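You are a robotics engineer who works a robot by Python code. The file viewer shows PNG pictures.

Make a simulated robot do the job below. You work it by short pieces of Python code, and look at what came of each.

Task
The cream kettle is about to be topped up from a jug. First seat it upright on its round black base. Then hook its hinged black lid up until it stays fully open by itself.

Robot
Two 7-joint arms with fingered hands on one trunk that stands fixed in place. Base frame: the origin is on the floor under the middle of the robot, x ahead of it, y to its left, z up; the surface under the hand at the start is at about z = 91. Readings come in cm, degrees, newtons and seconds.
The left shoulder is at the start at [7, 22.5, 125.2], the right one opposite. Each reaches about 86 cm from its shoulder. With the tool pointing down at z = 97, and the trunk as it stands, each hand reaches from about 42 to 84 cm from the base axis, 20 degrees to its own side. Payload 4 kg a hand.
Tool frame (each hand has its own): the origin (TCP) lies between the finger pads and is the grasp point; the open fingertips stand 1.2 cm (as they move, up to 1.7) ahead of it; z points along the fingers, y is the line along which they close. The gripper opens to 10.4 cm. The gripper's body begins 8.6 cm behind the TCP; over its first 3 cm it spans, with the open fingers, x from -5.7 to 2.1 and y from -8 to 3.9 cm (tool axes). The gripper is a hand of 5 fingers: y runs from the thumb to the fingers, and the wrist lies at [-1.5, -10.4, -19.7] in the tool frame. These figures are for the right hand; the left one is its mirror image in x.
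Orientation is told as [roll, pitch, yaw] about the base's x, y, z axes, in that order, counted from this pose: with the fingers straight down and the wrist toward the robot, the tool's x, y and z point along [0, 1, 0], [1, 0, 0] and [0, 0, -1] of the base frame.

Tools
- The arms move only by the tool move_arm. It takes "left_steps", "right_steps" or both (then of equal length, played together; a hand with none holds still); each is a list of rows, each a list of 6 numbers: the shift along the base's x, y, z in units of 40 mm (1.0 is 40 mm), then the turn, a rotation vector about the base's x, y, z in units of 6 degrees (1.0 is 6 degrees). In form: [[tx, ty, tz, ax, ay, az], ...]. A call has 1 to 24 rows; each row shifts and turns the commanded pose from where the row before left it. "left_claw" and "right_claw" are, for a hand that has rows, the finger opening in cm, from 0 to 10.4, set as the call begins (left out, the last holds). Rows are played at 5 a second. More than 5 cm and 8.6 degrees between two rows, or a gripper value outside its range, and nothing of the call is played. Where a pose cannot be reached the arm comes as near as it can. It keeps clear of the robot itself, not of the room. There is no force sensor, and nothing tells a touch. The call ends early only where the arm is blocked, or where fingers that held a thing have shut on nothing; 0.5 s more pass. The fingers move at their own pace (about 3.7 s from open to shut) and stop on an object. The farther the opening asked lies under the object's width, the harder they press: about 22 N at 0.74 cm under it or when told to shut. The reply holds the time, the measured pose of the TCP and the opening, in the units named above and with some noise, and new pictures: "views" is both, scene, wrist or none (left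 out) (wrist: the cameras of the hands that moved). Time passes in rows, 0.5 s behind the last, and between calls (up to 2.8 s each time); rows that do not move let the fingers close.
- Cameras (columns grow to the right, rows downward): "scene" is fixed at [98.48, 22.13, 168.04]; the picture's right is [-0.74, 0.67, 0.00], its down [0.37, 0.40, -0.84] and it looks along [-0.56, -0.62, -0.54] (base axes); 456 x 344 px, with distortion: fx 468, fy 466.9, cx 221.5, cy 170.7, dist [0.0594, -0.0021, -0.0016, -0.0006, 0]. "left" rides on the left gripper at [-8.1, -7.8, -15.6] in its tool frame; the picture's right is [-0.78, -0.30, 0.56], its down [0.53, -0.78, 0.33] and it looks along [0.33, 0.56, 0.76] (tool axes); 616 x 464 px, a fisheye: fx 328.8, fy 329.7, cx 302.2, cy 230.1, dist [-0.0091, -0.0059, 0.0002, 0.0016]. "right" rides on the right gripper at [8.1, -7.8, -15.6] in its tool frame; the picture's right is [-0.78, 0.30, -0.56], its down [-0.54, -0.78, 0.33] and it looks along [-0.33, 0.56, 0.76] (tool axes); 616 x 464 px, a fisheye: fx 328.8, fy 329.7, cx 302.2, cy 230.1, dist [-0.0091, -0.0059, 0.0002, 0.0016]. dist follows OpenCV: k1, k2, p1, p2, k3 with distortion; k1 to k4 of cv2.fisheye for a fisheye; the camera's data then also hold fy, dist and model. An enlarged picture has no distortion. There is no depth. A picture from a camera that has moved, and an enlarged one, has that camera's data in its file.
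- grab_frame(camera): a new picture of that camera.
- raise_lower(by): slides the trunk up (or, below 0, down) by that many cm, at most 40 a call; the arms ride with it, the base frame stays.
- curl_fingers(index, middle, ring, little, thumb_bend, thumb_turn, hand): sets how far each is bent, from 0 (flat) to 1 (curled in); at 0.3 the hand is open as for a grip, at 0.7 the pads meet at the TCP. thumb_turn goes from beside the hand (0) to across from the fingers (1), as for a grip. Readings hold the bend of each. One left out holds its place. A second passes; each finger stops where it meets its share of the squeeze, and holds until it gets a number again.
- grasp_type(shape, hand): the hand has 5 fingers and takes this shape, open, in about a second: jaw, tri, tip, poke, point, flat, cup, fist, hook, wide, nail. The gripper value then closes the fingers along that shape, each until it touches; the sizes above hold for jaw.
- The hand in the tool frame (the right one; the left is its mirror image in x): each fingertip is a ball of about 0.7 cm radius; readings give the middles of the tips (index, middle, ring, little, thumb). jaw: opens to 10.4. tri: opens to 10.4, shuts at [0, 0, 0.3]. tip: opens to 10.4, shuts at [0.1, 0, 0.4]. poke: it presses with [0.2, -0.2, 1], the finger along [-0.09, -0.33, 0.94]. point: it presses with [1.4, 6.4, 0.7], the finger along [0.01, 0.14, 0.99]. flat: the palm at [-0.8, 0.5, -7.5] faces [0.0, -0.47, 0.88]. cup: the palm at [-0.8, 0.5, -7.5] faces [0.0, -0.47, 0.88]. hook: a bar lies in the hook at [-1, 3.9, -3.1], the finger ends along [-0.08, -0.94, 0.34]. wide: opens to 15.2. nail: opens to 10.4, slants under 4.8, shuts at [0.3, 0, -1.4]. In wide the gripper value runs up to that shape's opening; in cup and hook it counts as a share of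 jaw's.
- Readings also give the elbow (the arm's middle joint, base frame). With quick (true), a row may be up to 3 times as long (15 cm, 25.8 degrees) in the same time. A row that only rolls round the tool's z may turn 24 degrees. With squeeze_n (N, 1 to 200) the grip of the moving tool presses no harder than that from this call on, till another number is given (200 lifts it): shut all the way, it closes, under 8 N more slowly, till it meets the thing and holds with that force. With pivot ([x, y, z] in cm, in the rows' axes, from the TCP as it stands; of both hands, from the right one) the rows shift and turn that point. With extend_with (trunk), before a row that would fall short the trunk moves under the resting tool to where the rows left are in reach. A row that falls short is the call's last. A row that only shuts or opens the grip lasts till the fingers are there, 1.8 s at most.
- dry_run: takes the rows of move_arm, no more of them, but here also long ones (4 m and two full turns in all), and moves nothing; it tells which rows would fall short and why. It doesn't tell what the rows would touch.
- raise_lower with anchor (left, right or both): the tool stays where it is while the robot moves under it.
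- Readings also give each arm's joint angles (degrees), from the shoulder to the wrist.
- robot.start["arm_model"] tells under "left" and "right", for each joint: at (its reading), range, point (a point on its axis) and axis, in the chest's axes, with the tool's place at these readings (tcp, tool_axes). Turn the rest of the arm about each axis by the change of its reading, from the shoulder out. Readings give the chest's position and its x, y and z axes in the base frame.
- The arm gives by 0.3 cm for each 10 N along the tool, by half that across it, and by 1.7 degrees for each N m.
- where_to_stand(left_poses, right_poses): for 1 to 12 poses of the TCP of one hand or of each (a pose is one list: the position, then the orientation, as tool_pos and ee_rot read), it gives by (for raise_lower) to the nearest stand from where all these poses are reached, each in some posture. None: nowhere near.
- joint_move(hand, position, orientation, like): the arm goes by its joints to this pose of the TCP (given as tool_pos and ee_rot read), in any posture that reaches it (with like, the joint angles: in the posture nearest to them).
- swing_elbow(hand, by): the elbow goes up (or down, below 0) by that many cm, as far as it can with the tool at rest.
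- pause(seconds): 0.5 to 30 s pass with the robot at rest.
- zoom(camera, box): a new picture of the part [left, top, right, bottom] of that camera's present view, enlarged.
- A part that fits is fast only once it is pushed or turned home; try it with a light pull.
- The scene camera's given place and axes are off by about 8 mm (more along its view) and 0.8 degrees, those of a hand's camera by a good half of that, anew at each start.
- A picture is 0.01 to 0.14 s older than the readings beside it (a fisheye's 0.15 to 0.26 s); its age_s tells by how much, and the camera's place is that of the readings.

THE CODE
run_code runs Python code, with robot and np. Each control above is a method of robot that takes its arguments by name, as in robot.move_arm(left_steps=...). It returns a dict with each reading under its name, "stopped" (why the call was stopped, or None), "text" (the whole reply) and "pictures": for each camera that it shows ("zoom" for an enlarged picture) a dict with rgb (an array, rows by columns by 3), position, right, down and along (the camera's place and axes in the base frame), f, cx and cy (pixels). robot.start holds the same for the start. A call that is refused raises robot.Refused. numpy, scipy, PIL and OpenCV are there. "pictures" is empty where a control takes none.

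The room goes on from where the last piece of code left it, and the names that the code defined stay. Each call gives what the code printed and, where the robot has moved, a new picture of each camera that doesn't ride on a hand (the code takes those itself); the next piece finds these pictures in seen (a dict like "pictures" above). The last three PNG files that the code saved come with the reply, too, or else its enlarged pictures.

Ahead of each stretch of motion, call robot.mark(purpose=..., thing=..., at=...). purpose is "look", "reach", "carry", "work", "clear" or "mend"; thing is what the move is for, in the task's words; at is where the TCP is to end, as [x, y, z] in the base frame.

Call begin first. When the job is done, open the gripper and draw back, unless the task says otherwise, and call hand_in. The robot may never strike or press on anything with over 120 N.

Request:
begin()

```text
The code runs in /workdir/runs/start0.
t: 0.0
left_tool_pos: [36.8, -6.41, 140.73]
left_ee_rot: [0.0, 0.1, 0.1]
left_gripper_width: 10.39
left_shape: jaw
left_bend: [0.3, 0.3, 0.3, 0.3, 0.3, 0.97]
left_fingertips: [[-0.58, 5.74, 0.29], [1.08, 5.85, 0.45], [2.75, 6.02, 0.07], [4.25, 5.73, -1.89], [0.0, -5.95, 0.19]]
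left_joint angles: [140.8, 7.1, -77.1, 88.4, -76.3, 104.6, -95.4]
left_elbow: [27.31, 24.94, 150.87]
right_tool_pos: [27.87, -42.6, 133.32]
right_ee_rot: [0.0, -0.1, 0.0]
right_gripper_width: 10.37
right_shape: jaw
right_bend: [0.3, 0.3, 0.3, 0.3, 0.3, 0.97]
right_fingertips: [[0.59, 5.82, 0.21], [-1.2, 5.87, 0.37], [-2.85, 5.94, 0.03], [-4.29, 5.7, -1.9], [0.0, -5.87, 0.13]]
right_joint angles: [60.7, 123.0, -15.1, 117.4, 122.0, -86.4, 15.0]
right_elbow: [-7.03, -50.67, 135.43]
trunk travel left (down, up): [-74.7, 19.3]
chest position: [-0.04, -0.04, 125.21]
chest axes: [[1.0, 0.0002, -0.0001], [-0.0002, 1.0, 0.0002], [0.0001, -0.0002, 1.0]]
at 0 s; pictures: scene
```

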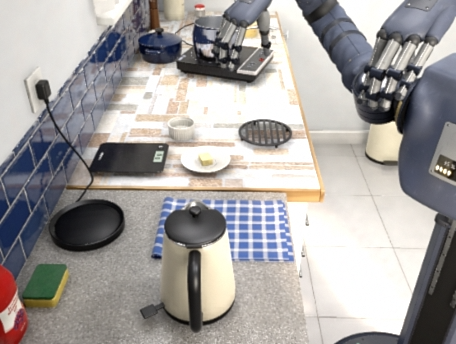

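```python
import json
from PIL import Image
print({k:v for k,v in robot.start.items() if k not in ('pictures','text')})
p=robot.start['pictures']['scene']
print({k:v for k,v in p.items() if k!='rgb'})
Image.fromarray(p['rgb']).resize((1368,1032),Image.LANCZOS).save('s0.png')
z=robot.zoom(camera='scene',box=[125,185,275,340])
print({k:v for k,v in z['pictures']['zoom'].items() if k!='rgb'}, z['pictures']['zoom']['rgb'].shape)
Image.fromarray(z['pictures']['zoom']['rgb']).save('z0.png')
z2=robot.zoom(camera='scene',box=[30,170,150,270])
Image.fromarray(z2['pictures']['zoom']['rgb']).save('z1.png')
```

```text
{'stopped': None, 't': 0.0, 'left_tool_pos': [36.8, -6.41, 140.73], 'left_ee_rot': [0.0, 0.1, 0.1], 'left_gripper_width': 10.39, 'left_shape': 'jaw', 'left_bend': [0.3, 0.3, 0.3, 0.3, 0.3, 0.97], 'left_fingertips': [[-0.58, 5.74, 0.29], [1.08, 5.85, 0.45], [2.75, 6.02, 0.07], [4.25, 5.73, -1.89], [0.0, -5.95, 0.19]], 'left_joint angles': [140.8, 7.1, -77.1, 88.4, -76.3, 104.6, -95.4], 'left_elbow': [27.31, 24.94, 150.87], 'right_tool_pos': [27.87, -42.6, 133.32], 'right_ee_rot': [0.0, -0.1, 0.0], 'right_gripper_width': 10.37, 'right_shape': 'jaw', 'right_bend': [0.3, 0.3, 0.3, 0.3, 0.3, 0.97], 'right_fingertips': [[0.59, 5.82, 0.21], [-1.2, 5.87, 0.37], [-2.85, 5.94, 0.03], [-4.29, 5.7, -1.9], [0.0, -5.87, 0.13]], 'right_joint angles': [60.7, 123.0, -15.1, 117.4, 122.0, -86.4, 15.0], 'right_elbow': [-7.03, -50.67, 135.43], 'trunk travel left (down, up)': [-74.7, 19.3], 'chest position': [-0.04, -0.04, 125.21], 'chest axes': [[1.0, 0.0002, -0.0001], [-0.0002, 1.0, 0.0002], [0.0001, -0.0002, 1.0]], 'arm_model': {'left': {'at': [140.8, 7.14, -77.06, 88.43, -76.31, 104.62, -95.37], 'range': [[-66.0, 170.0], [-23.0, 147.0], [-147.0, 147.0], [2.0, 144.0], [-164.0, 164.0],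 [-115.0, 115.0], [-172.0, 172.0]], 'point': [[6.99, 15.52, 0.0], [6.99, 22.52, 0.0], [13.19, 23.76, 7.62], [27.48, 24.7, 25.85], [27.95, 15.45, 29.92], [26.27, -4.86, 35.33], [29.59, -4.86, 30.94]], 'axis': [[0.0, -1.0, 0.0002], [-0.775, 0.0001, 0.6319], [-0.627, -0.1245, -0.769], [0.773, -0.2223, -0.5942], [0.0797, 0.9632, -0.2567], [0.7945, 0.0941, 0.5999], [-0.6026, 0.0005, 0.798]], 'slides': [False, False, False, False, False, False, False], 'tcp': [36.74, -6.37, 15.62], 'tool_axes': [[-0.0001, 1.0, -0.0007], [1.0, 0.0001, 0.001], [0.001, -0.0007, -1.0]]}, 'right': {'at': [60.71, 122.97, -15.11, 117.35, 122.01, -86.44, 15.03], 'range': [[-66.0, 170.0], [-23.0, 147.0], [-147.0, 147.0], [2.0, 144.0], [-164.0, 164.0], [-115.0, 115.0], [-172.0, 172.0]], 'point': [[6.99, -15.48, 0.01], [6.99, -22.48, 0.01], [2.29, -30.78, 2.65], [-7.35, -50.44, 10.27], [0.42, -49.49, 16.68], [17.43, -44.02, 27.87], [20.74, -44.02, 23.47]], 'axis': [[0.0, -1.0, 0.0002], [-0.4892, -0.0002, -0.8722], [-0.4746, -0.8389, 0.2664], [-0.5789, 0.5255, 0.6235], [0.807, 0.2595, 0.5305], [0.2076, -0.9656, 0.1565], [0.6019, 0.0, -0.7985]], 'slides': [False, False, False, False, False, False, False], 'tcp': [27.88, -42.52, 8.14], 'tool_axes': [[-0.0005, 1.0, -0.0004], [1.0, 0.0005, 0.0001], [0.0001, -0.0004, -1.0]]}}}
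{'position': array([ 98.48,  22.13, 168.04]), 'right': array([-0.7391,  0.6736,  0.    ]), 'down': array([ 0.367 ,  0.4027, -0.8386]), 'along': array([-0.5649, -0.6198, -0.5448]), 'f': 468.0, 'cx': 221.5, 'cy': 170.7, 'fy': 466.9, 'dist': array([ 0.0594, -0.0021, -0.0016, -0.0006,  0.    ]), 'model': 'radial', 'age_s': 0.092}
{'position': array([ 98.48,  22.13, 168.04]), 'right': array([-0.7391,  0.6736,  0.    ]), 'down': array([ 0.367 ,  0.4027, -0.8386]), 'along': array([-0.5649, -0.6198, -0.5448]), 'f': 1052.1, 'cx': 275.9, 'cy': -32.4, 'age_s': 0.092} (347, 456, 3)
at 0 s; pictures: s0.png, z0.png, z1.png
```

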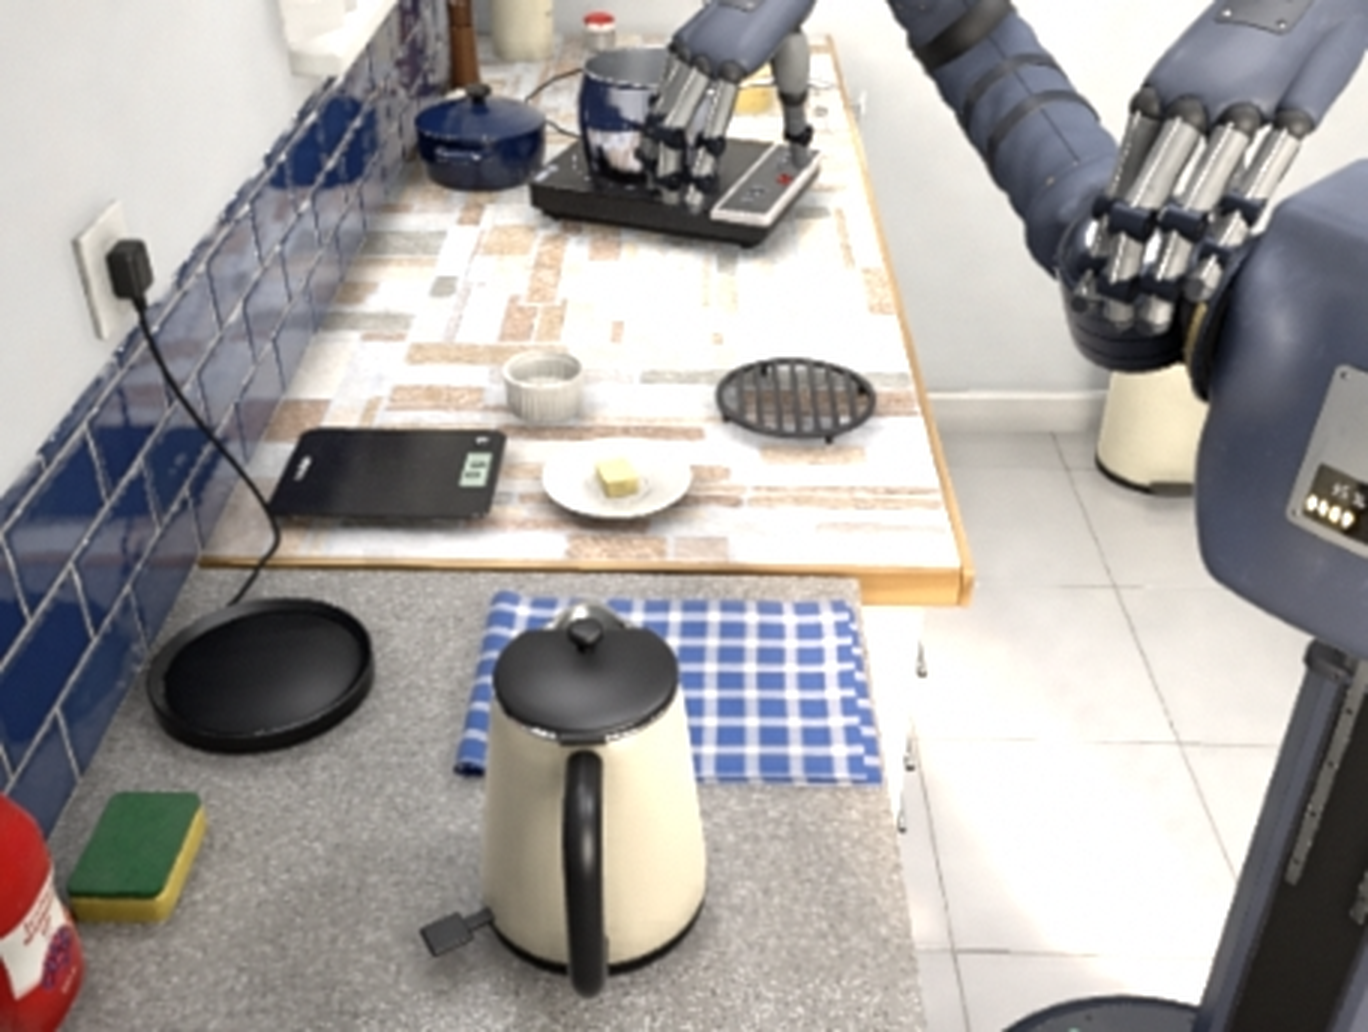

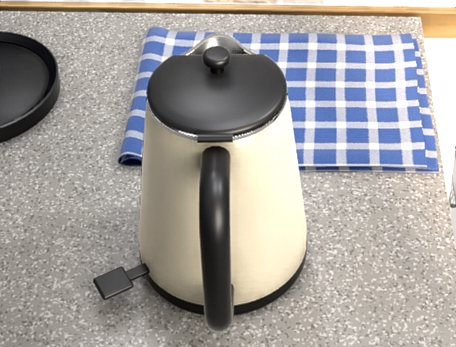

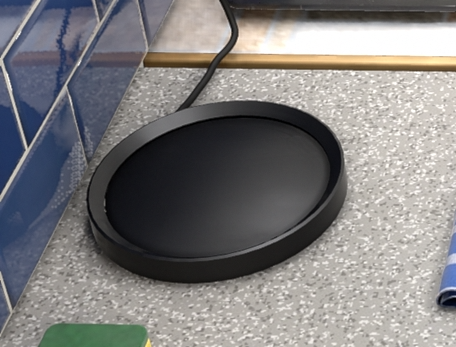

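```python
def cam(p): return {k:v for k,v in p.items() if k!='rgb'}
L0=robot.grab_frame(camera='left')['pictures']['left']; R0=robot.grab_frame(camera='right')['pictures']['right']
print(cam(L0)); print(cam(R0))
Image.fromarray(L0['rgb']).resize((1232,928),Image.LANCZOS).save('l0.png')
Image.fromarray(R0['rgb']).resize((1232,928),Image.LANCZOS).save('r0.png')
z=robot.zoom(camera='scene',box=[155,195,235,255])['pictures']['zoom']
Zlid=z
print(cam(z))
Image.fromarray(z['rgb']).resize((z['rgb'].shape[1]*2,z['rgb'].shape[0]*2),Image.LANCZOS).save('z0.png')
```

```text
{'position': array([ 28.97, -14.43, 156.32]), 'right': array([-0.2955, -0.7761, -0.5571]), 'down': array([-0.7768,  0.5346, -0.3329]), 'along': array([ 0.5561,  0.3343, -0.7609]), 'f': 328.8, 'cx': 302.2, 'cy': 230.1, 'fy': 329.7, 'dist': array([-0.0091, -0.0059,  0.0002,  0.0016]), 'model': 'fisheye', 'age_s': 0.185}
{'position': array([ 20.27, -34.39, 148.78]), 'right': array([ 0.296 , -0.7758,  0.5572]), 'down': array([-0.7767, -0.5351, -0.3325]), 'along': array([ 0.5561, -0.3343, -0.7609]), 'f': 328.8, 'cx': 302.2, 'cy': 230.1, 'fy': 329.7, 'dist': array([-0.0091, -0.0059,  0.0002,  0.0016]), 'model': 'fisheye', 'age_s': 0.236}
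{'position': array([ 98.48,  22.13, 168.04]), 'right': array([-0.7391,  0.6736,  0.    ]), 'down': array([ 0.367 ,  0.4027, -0.8386]), 'along': array([-0.5649, -0.6198, -0.5448]), 'f': 2668.8, 'cx': 378.8, 'cy': -136.7, 'age_s': 0.092}
at 0 s; pictures: l0.png, r0.png, z0.png
```

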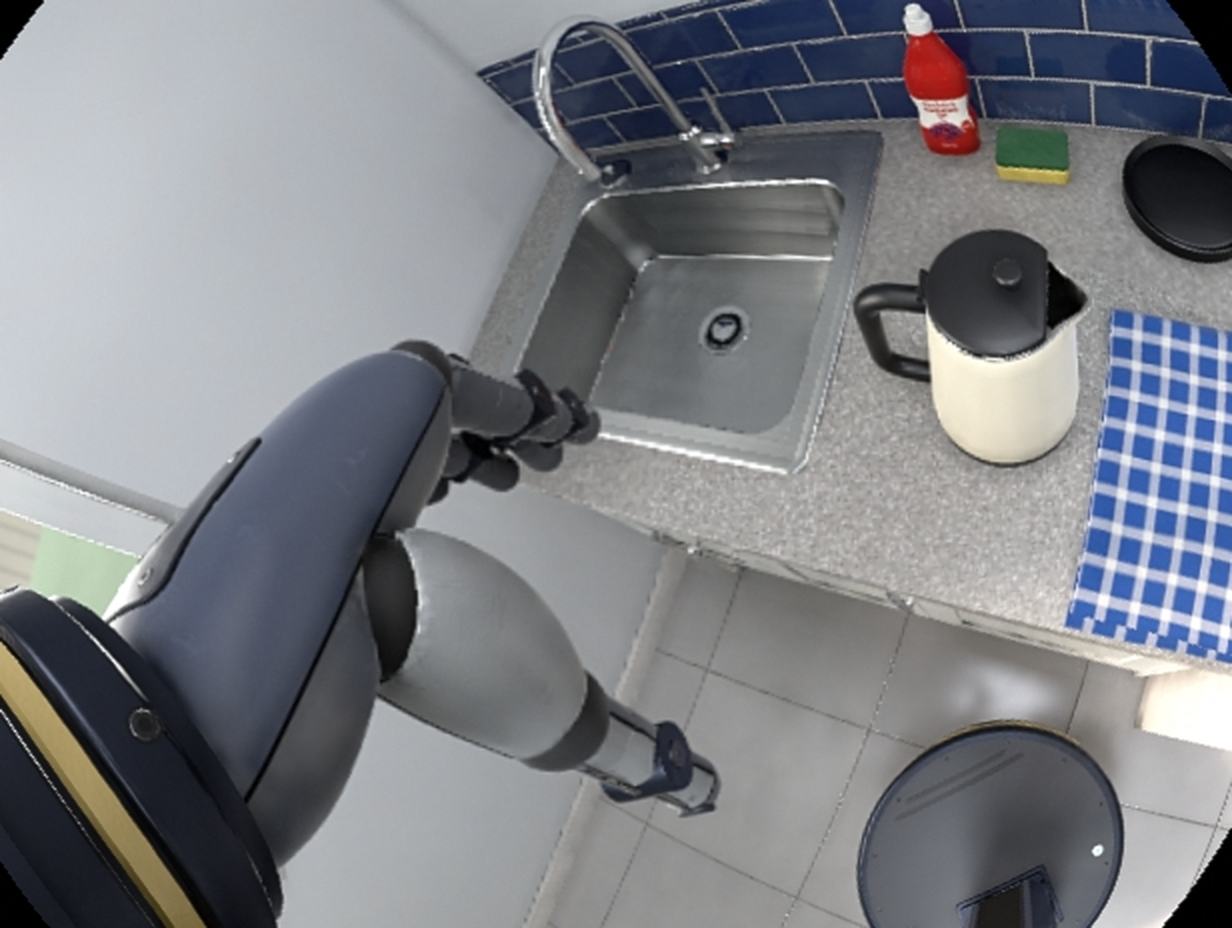

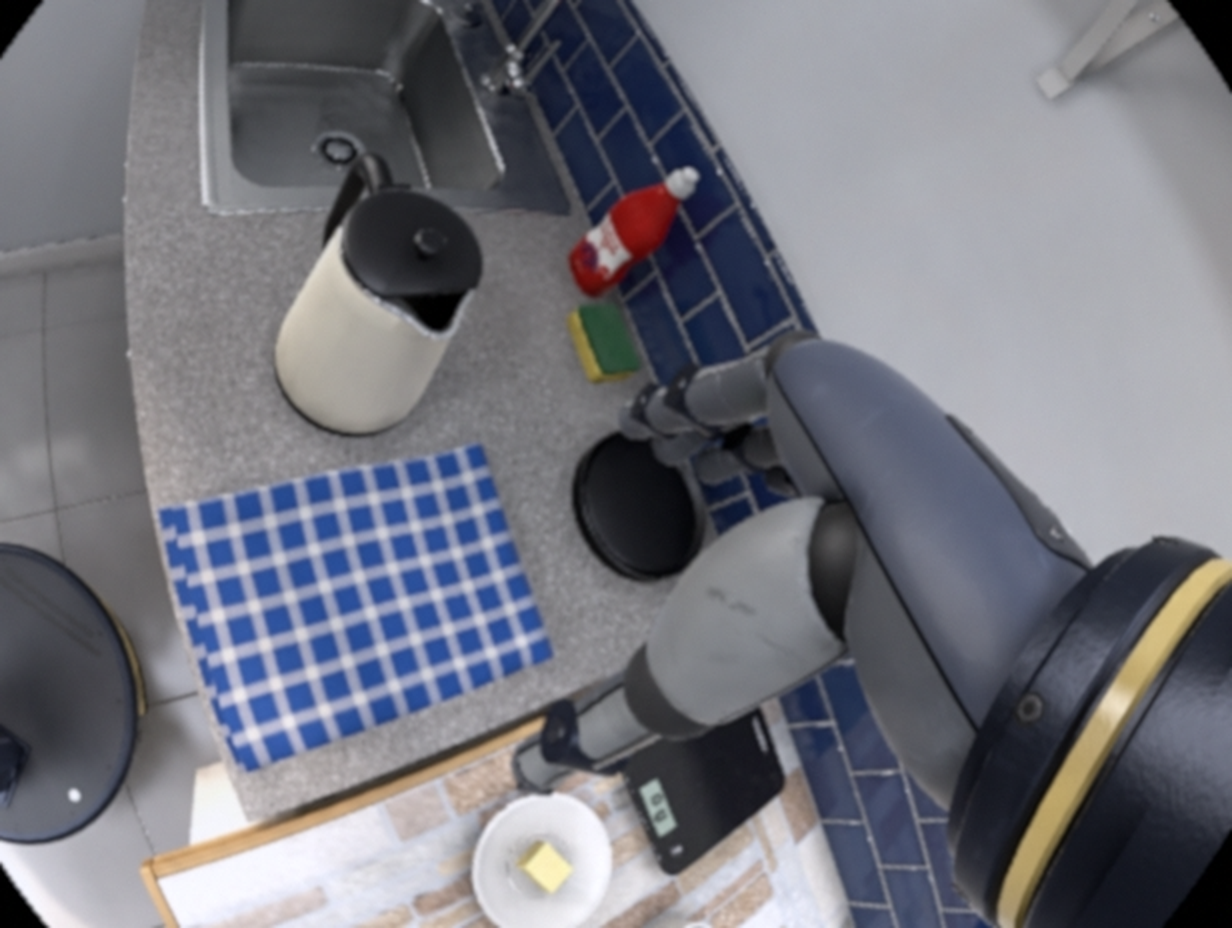

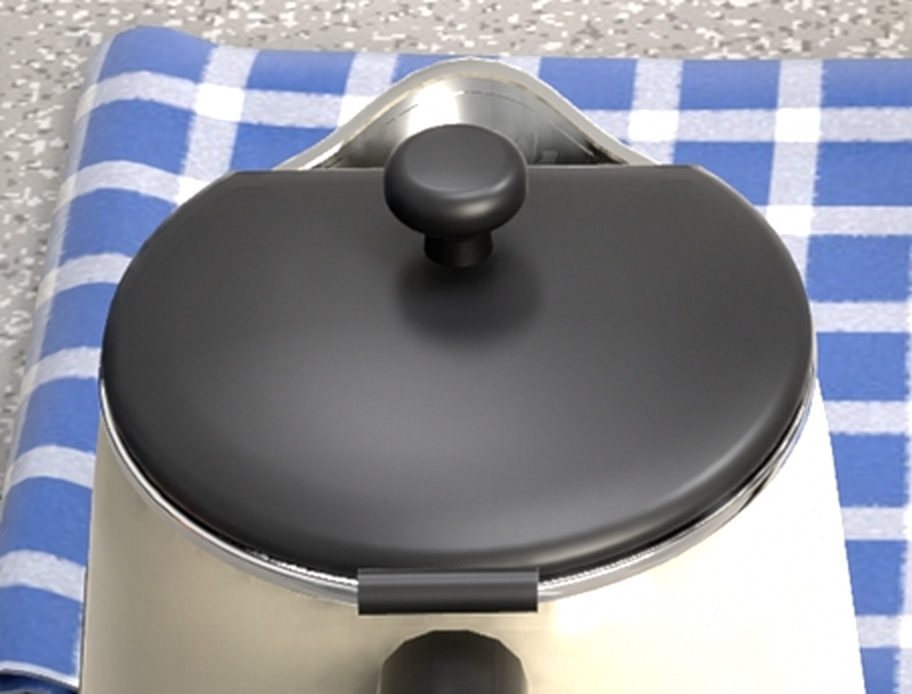

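```python
import cv2
def ray(p,u,v):
    K=np.array([[p['f'],0,p['cx']],[0,p.get('fy',p['f']),p['cy']],[0,0,1.]])
    pt=np.array([[[u,v]]],float)
    if p.get('model')=='fisheye':
        x,y=cv2.fisheye.undistortPoints(pt,K,np.array(p['dist'],float))[0,0]
    elif p.get('model')=='radial':
        x,y=cv2.undistortPoints(pt,K,np.array(p['dist'],float))[0,0]
    else:
        x,y=(u-p['cx'])/p['f'],(v-p['cy'])/p['f']
    d=x*np.array(p['right'])+y*np.array(p['down'])+np.array(p['along'])
    return np.array(p['position'],float),d/np.linalg.norm(d)
def proj(p,P):
    P=np.atleast_2d(np.array(P,float))-np.array(p['position'])
    c=np.stack([P@np.array(p['right']),P@np.array(p['down']),P@np.array(p['along'])],1)
    K=np.array([[p['f'],0,p['cx']],[0,p.get('fy',p['f']),p['cy']],[0,0,1.]])
    if p.get('model')=='fisheye':
        r=np.hypot(c[:,0],c[:,1]); th=np.arctan2(r,c[:,2]); k=p['dist']
        thd=th*(1+k[0]*th**2+k[1]*th**4+k[2]*th**6+k[3]*th**8)
        return np.stack([K[0,0]*thd*c[:,0]/r+K[0,2],K[1,1]*thd*c[:,1]/r+K[1,2]],1)
    elif p.get('model')=='radial':
        return cv2.projectPoints(c,np.zeros(3),np.zeros(3),K,np.array(p['dist'],float))[0][:,0]
    return np.stack([p['f']*c[:,0]/c[:,2]+p['cx'],p['f']*c[:,1]/c[:,2]+p['cy']],1)
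def onz(p,u,v,z):
    o,d=ray(p,u,v); return o+d*(z-o[2])/d[2]
def tri(obs):
    A=np.zeros((3,3));b=np.zeros(3);rs=[ray(*o) for o in obs]
    for o,d in rs:
        M=np.eye(3)-np.outer(d,d);A+=M;b+=M@o
    X=np.linalg.solve(A,b)
    return X.round(2),[round(float(np.linalg.norm(np.cross(X-o,d))),2) for o,d in rs]
def save(p,name,s=2):
    im=Image.fromarray(p['rgb']); im.resize((int(im.width*s),int(im.height*s)),Image.LANCZOS).save(name)
ZL=robot.zoom(camera='left',box=[410,100,570,240])['pictures']['zoom'];save(ZL,'zl.png');print(cam(ZL),ZL['rgb'].shape)
ZR=robot.zoom(camera='right',box=[115,65,275,225])['pictures']['zoom'];save(ZR,'zr.png');print(cam(ZR),ZR['rgb'].shape)
ZS=robot.zoom(camera='scene',box=[125,190,265,340])['pictures']['zoom'];save(ZS,'zs.png',3);print(cam(ZS),ZS['rgb'].shape)
```

```text
{'position': array([ 28.97, -14.43, 156.32]), 'right': array([-0.2955, -0.7761, -0.5571]), 'down': array([-0.7768,  0.5346, -0.3329]), 'along': array([ 0.5561,  0.3343, -0.7609]), 'f': 742.9, 'cx': -253.1, 'cy': 503.5, 'age_s': 0.185} (616, 616, 3)
{'position': array([ 20.27, -34.39, 148.78]), 'right': array([ 0.296 , -0.7758,  0.5572]), 'down': array([-0.7767, -0.5351, -0.3325]), 'along': array([ 0.5561, -0.3343, -0.7609]), 'f': 968.9, 'cx': 696.4, 'cy': 621.7, 'age_s': 0.236} (616, 616, 3)
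{'position': array([ 98.48,  22.13, 168.04]), 'right': array([-0.7391,  0.6736,  0.    ]), 'down': array([ 0.367 ,  0.4027, -0.8386]), 'along': array([-0.5649, -0.6198, -0.5448]), 'f': 1087.4, 'cx': 289.2, 'cy': -45.1, 'age_s': 0.092} (347, 456, 3)
at 0 s; pictures: zl.png, zr.png, zs.png
```

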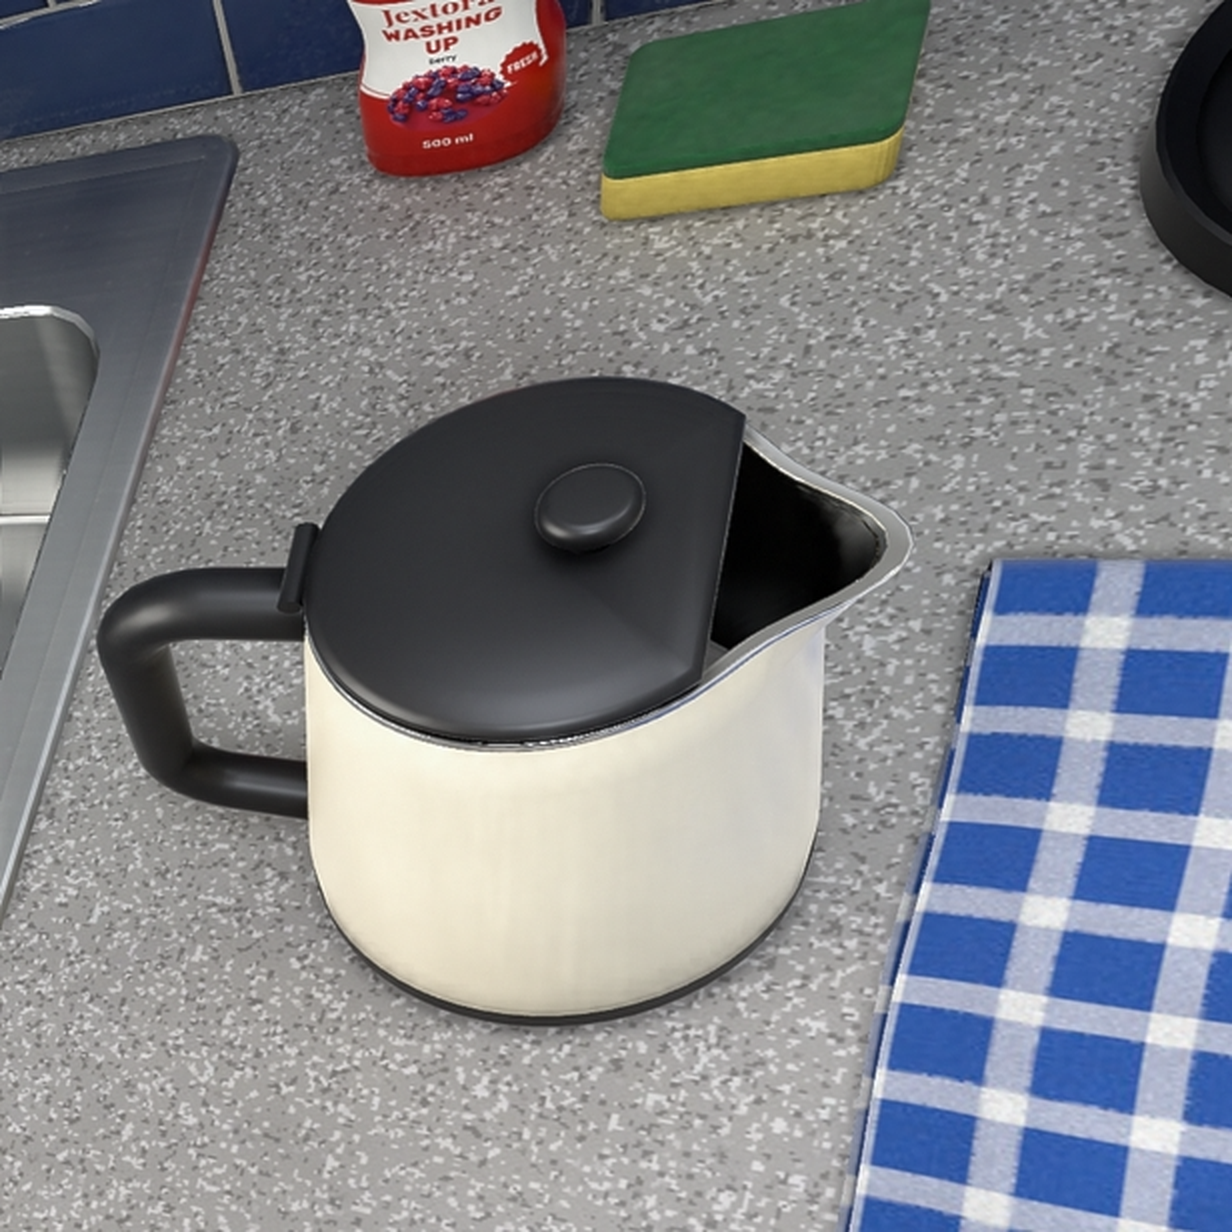

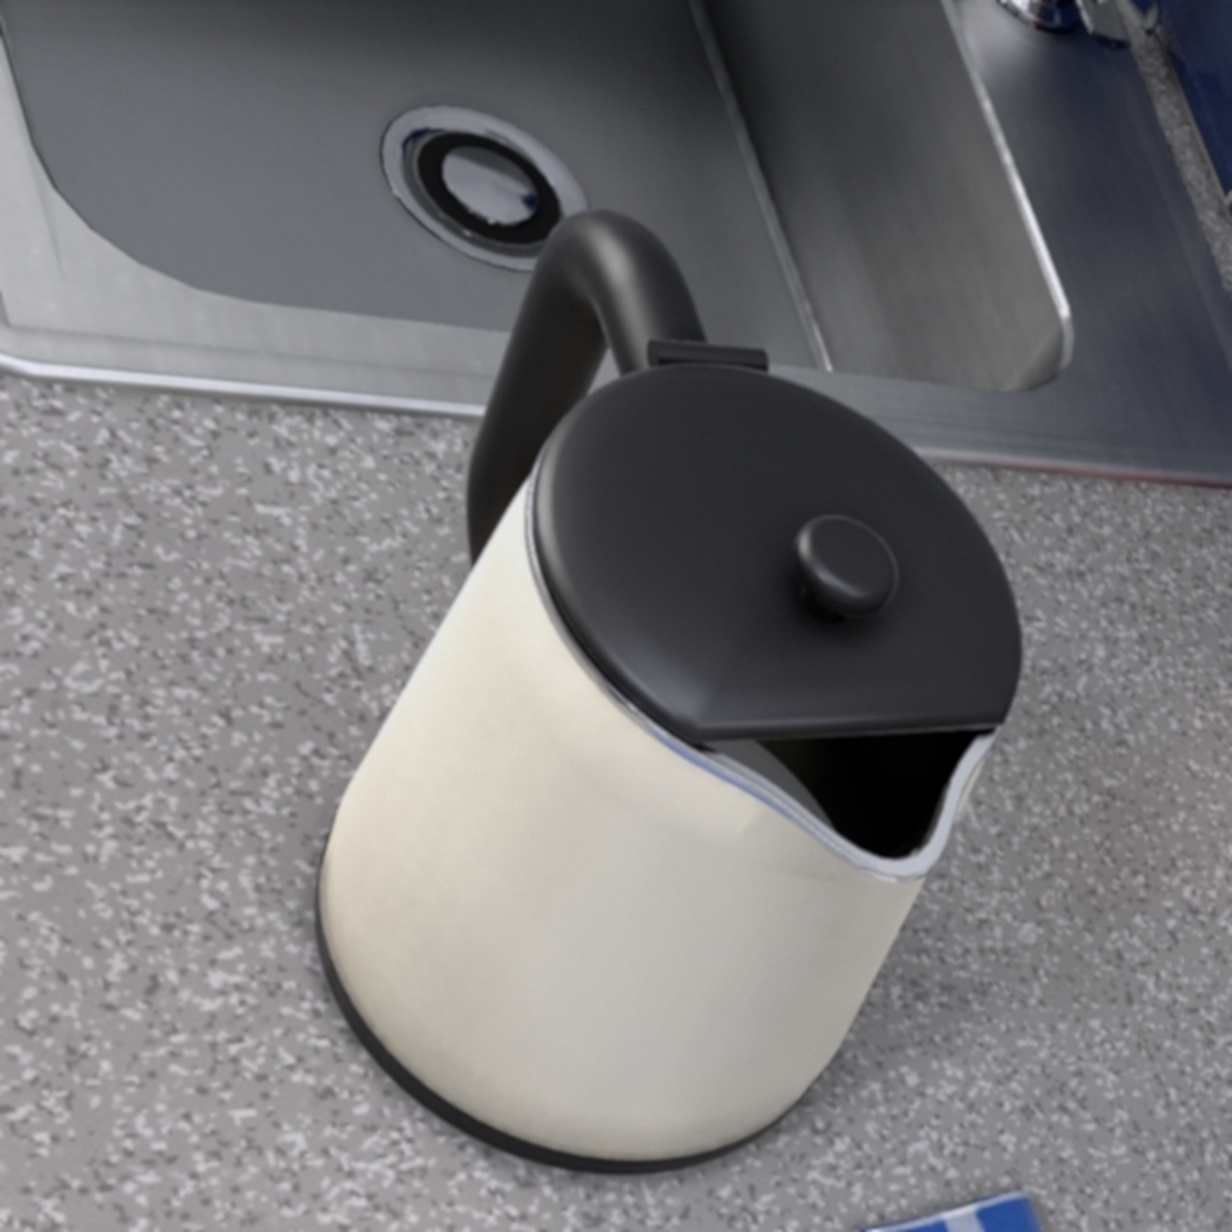

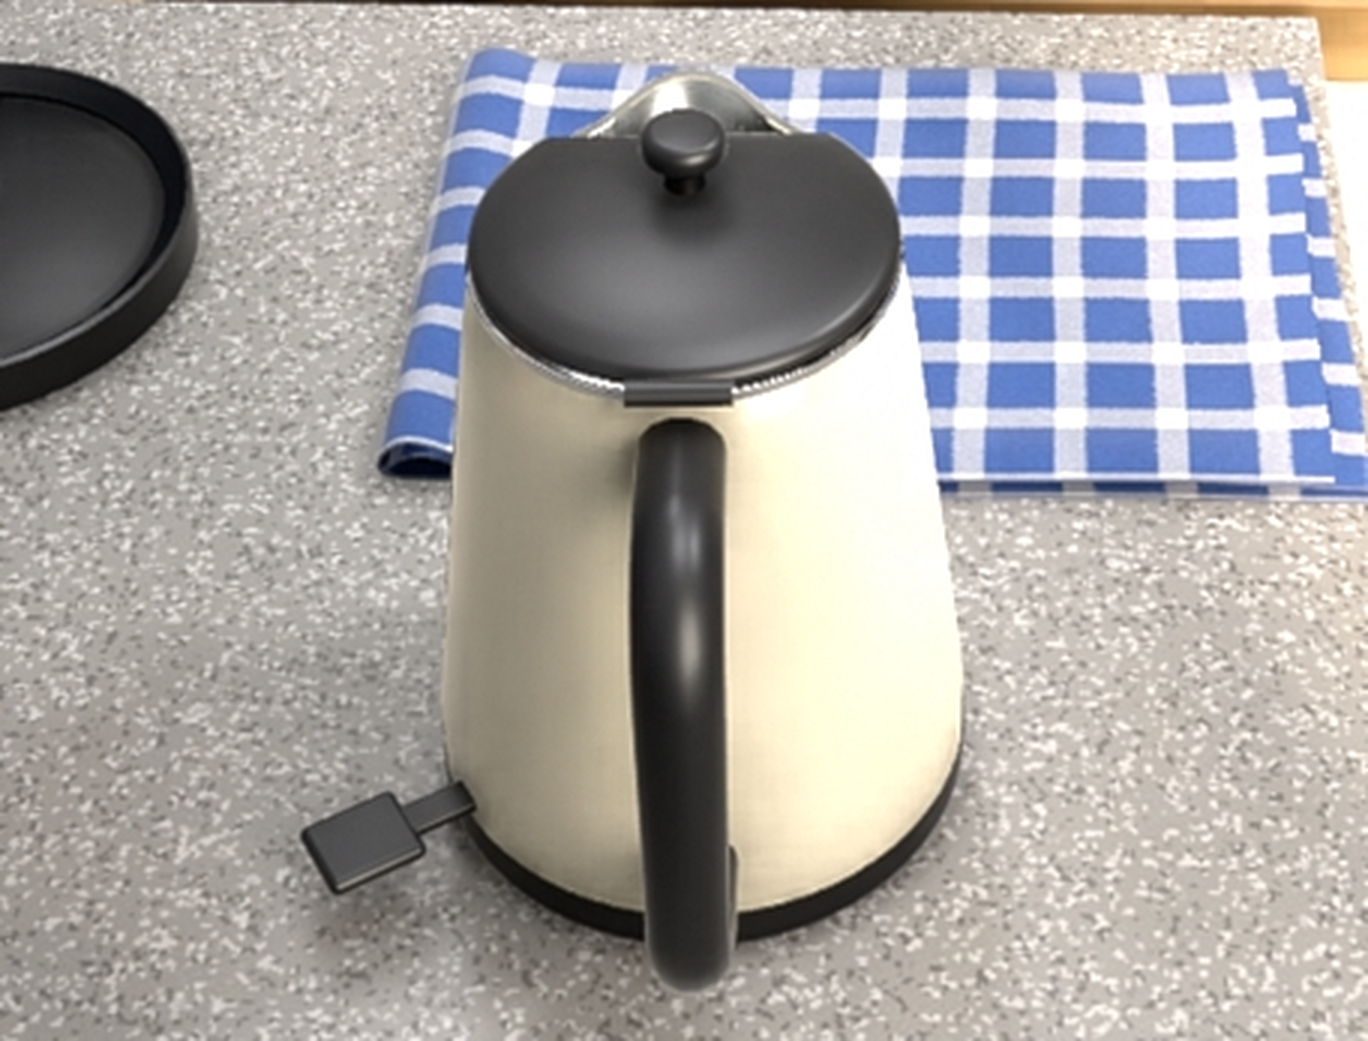

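```python
def o(p,u,v,s): return (p,(u+.5)/s-.5,(v+.5)/s-.5)
pts={'knob':[(591,500),(850,558),(684,137)],'A':[(701,682),(697,738),(829,134)],'B':[(745,414),(1004,722),(546,140)],
'h1':[(288,606),(651,352),(733,394)],'h2':[(308,528),(767,360),(624,394)],'sp':[(913,545),(905,880),(690,72)]}
for k,(a,b,c) in pts.items():
    print(k,tri([o(ZL,*a,2),o(ZR,*b,2),o(ZS,*c,3)]),tri([o(ZL,*a,2),o(ZR,*b,2)]))
S0=robot.start['pictures']['scene']
print('towel corners',tri([o(L0,1113,310,2),o(R0,482,446,2),o(S0,456,770,3)]),tri([o(L0,1068,626,2),o(R0,160,511,2),o(S0,882,781,3)]))
print('base',onz(*o(S0,262,665,3),93),onz(*o(R0,642,506,2),93))
for nm,q in [('wall',(200,566)),('wall',(60,830)),('edge',(858,580)),('edge',(925,1030)),('sponge',(140,850)),('bottle',(20,1000))]: print(nm,onz(*o(S0,*q,3),91).round(1))
BL=robot.zoom(camera='left',box=[540,55,616,145])['pictures']['zoom'];save(BL,'bl.png');print(cam(BL))
BR=robot.zoom(camera='right',box=[270,205,370,305])['pictures']['zoom'];save(BR,'br.png');print(cam(BR))
BS=robot.zoom(camera='scene',box=[40,188,135,260])['pictures']['zoom'];save(BS,'bs.png',3);print(cam(BS))
```

```text
knob (array([ 54.18, -32.  , 113.12]), [0.57, 0.95, 1.44]) (array([ 53.09, -31.26, 113.84]), [0.1, 0.1])
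A (array([ 49.07, -31.54, 110.78]), [0.8, 0.9, 1.63]) (array([ 48.2 , -30.76, 111.3 ]), [0.04, 0.04])
B (array([ 55.26, -36.97, 110.63]), [0.54, 1.0, 1.45]) (array([ 54.1 , -36.1 , 111.44]), [0.15, 0.15])
h1 (array([ 58.07, -25.43, 110.66]), [0.51, 0.94, 1.44]) (array([ 57.23, -24.84, 111.05]), [0.16, 0.16])
h2 (array([ 60.2 , -27.36, 110.66]), [0.53, 0.87, 1.36]) (array([ 59.27, -26.77, 111.13]), [0.11, 0.11])
sp (array([ 49.65, -37.12, 110.15]), [0.67, 1.03, 1.59]) (array([ 48.49, -36.15, 111.15]), [0.07, 0.07])
towel corners (array([ 55.47, -47.18,  91.29]), [0.52, 1.09, 1.5]) (array([ 31.91, -23.84,  91.95]), [0.89, 0.82, 1.7])
base [ 61.38800276 -68.66855938  93.        ] [ 58.7779315 -65.1648062  93.       ]
wall [ 57.4 -88.3  91. ]
wall [ 80.8 -63.7  91. ]
edge [ 13.  -44.8  91. ]
edge [47.3 -9.4 91. ]
sponge [ 77.4 -57.9  91. ]
bottle [ 88.7 -50.7  91. ]
{'position': array([ 28.97, -14.43, 156.32]), 'right': array([-0.2955, -0.7761, -0.5571]), 'down': array([-0.7768,  0.5346, -0.3329]), 'along': array([ 0.5561,  0.3343, -0.7609]), 'f': 733.0, 'cx': -674.4, 'cy': 787.3, 'age_s': 0.185}
{'position': array([ 20.27, -34.39, 148.78]), 'right': array([ 0.296 , -0.7758,  0.5572]), 'down': array([-0.7767, -0.5351, -0.3325]), 'along': array([ 0.5561, -0.3343, -0.7609]), 'f': 1966.9, 'cx': 196.7, 'cy': 152.7, 'age_s': 0.236}
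{'position': array([ 98.48,  22.13, 168.04]), 'right': array([-0.7391,  0.6736,  0.    ]), 'down': array([ 0.367 ,  0.4027, -0.8386]), 'along': array([-0.5649, -0.6198, -0.5448]), 'f': 2256.6, 'cx': 869.0, 'cy': -83.5, 'age_s': 0.092}
at 0 s; pictures: bl.png, br.png, bs.png
```

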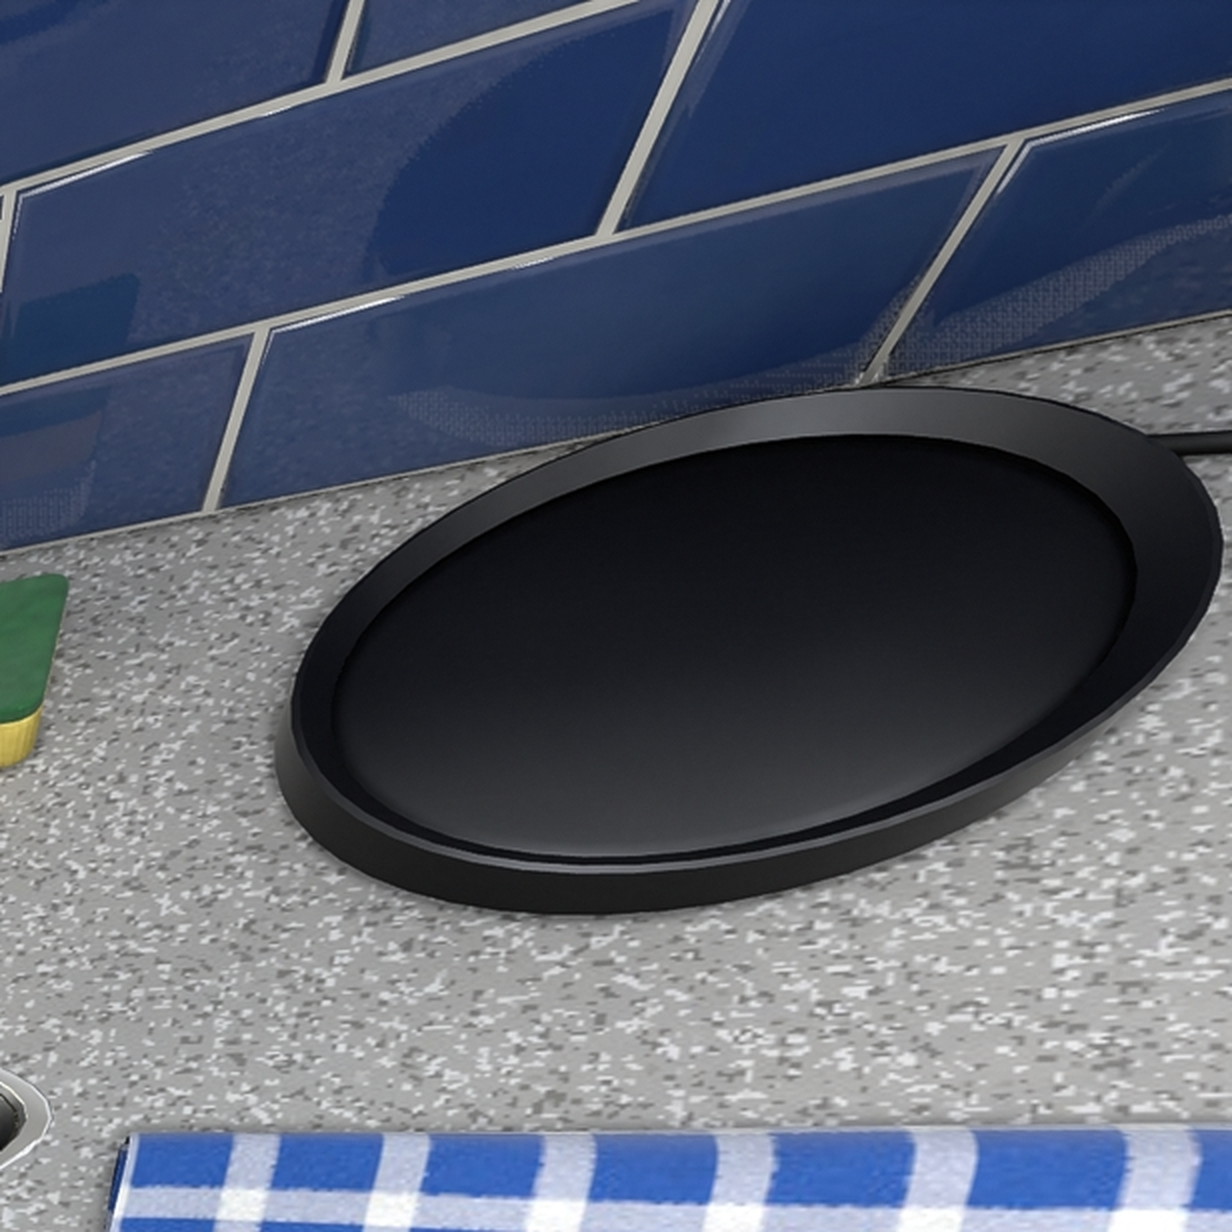

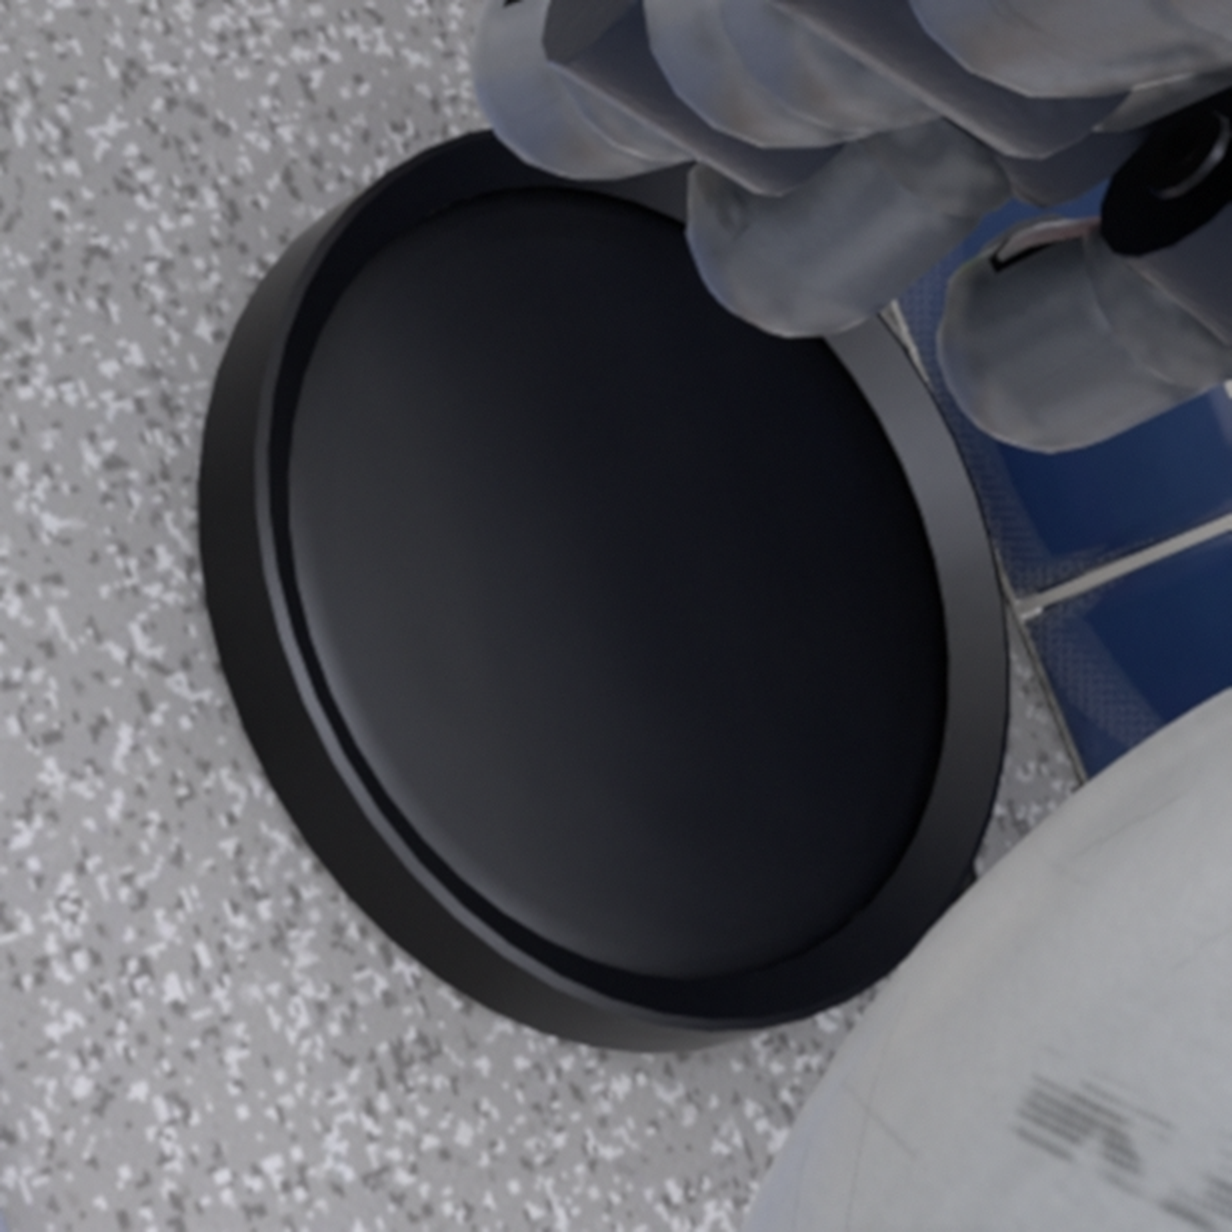

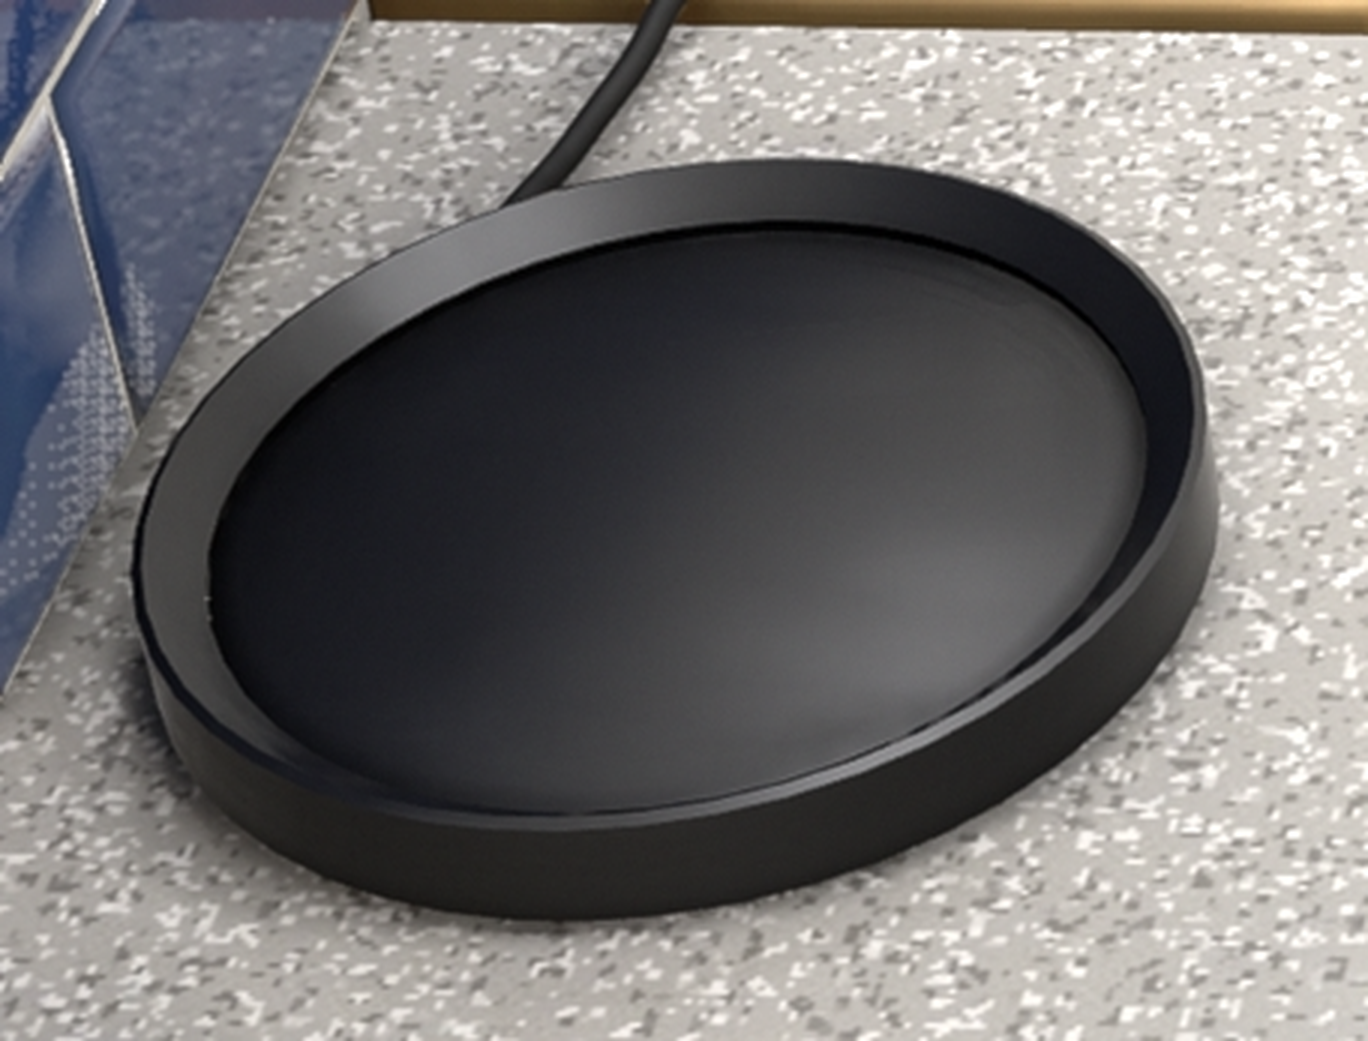

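```python
from scipy.spatial.transform import Rotation as Rot
R00=np.array([[0,1,0],[1,0,0],[0,0,-1.]]).T
def Rof(rpy): return Rot.from_euler('xyz',rpy,degrees=True).as_matrix()@R00
def rpyof(R): return Rot.from_matrix(R@R00.T).as_euler('xyz',degrees=True)
def tips(r,h): return np.array(r[h+'_tool_pos'])+np.array(r[h+'_fingertips'])@Rof(r[h+'_ee_rot']).T
st=robot.start
HL=robot.zoom(camera='scene',box=[335,15,456,125])['pictures']['zoom']
HR=robot.zoom(camera='scene',box=[200,0,290,70])['pictures']['zoom']
def draw(p,P,name,s=2,col=(255,0,0),r=3,lines=None):
    im=cv2.resize(np.ascontiguousarray(p['rgb']),None,fx=s,fy=s,interpolation=cv2.INTER_CUBIC)
    if P is not None:
        for u,v in proj(p,P): cv2.circle(im,(int(round((u+.5)*s-.5)),int(round((v+.5)*s-.5))),r,col,-1)
    for Lq in (lines or []):
        q=((proj(p,Lq)+.5)*s-.5); cv2.polylines(im,[np.round(q*16).astype(np.int32)],False,(0,255,0),1,cv2.LINE_AA,4)
    Image.fromarray(im).save(name)
draw(HL,tips(st,'left'),'a.png',3);draw(HR,tips(st,'right'),'b.png',3)
HRR=robot.zoom(camera='right',box=[230,150,480,410])['pictures']['zoom']
draw(HRR,tips(st,'right'),'c.png',2)
```

```text
at 0 s; pictures: a.png, b.png, c.png
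```

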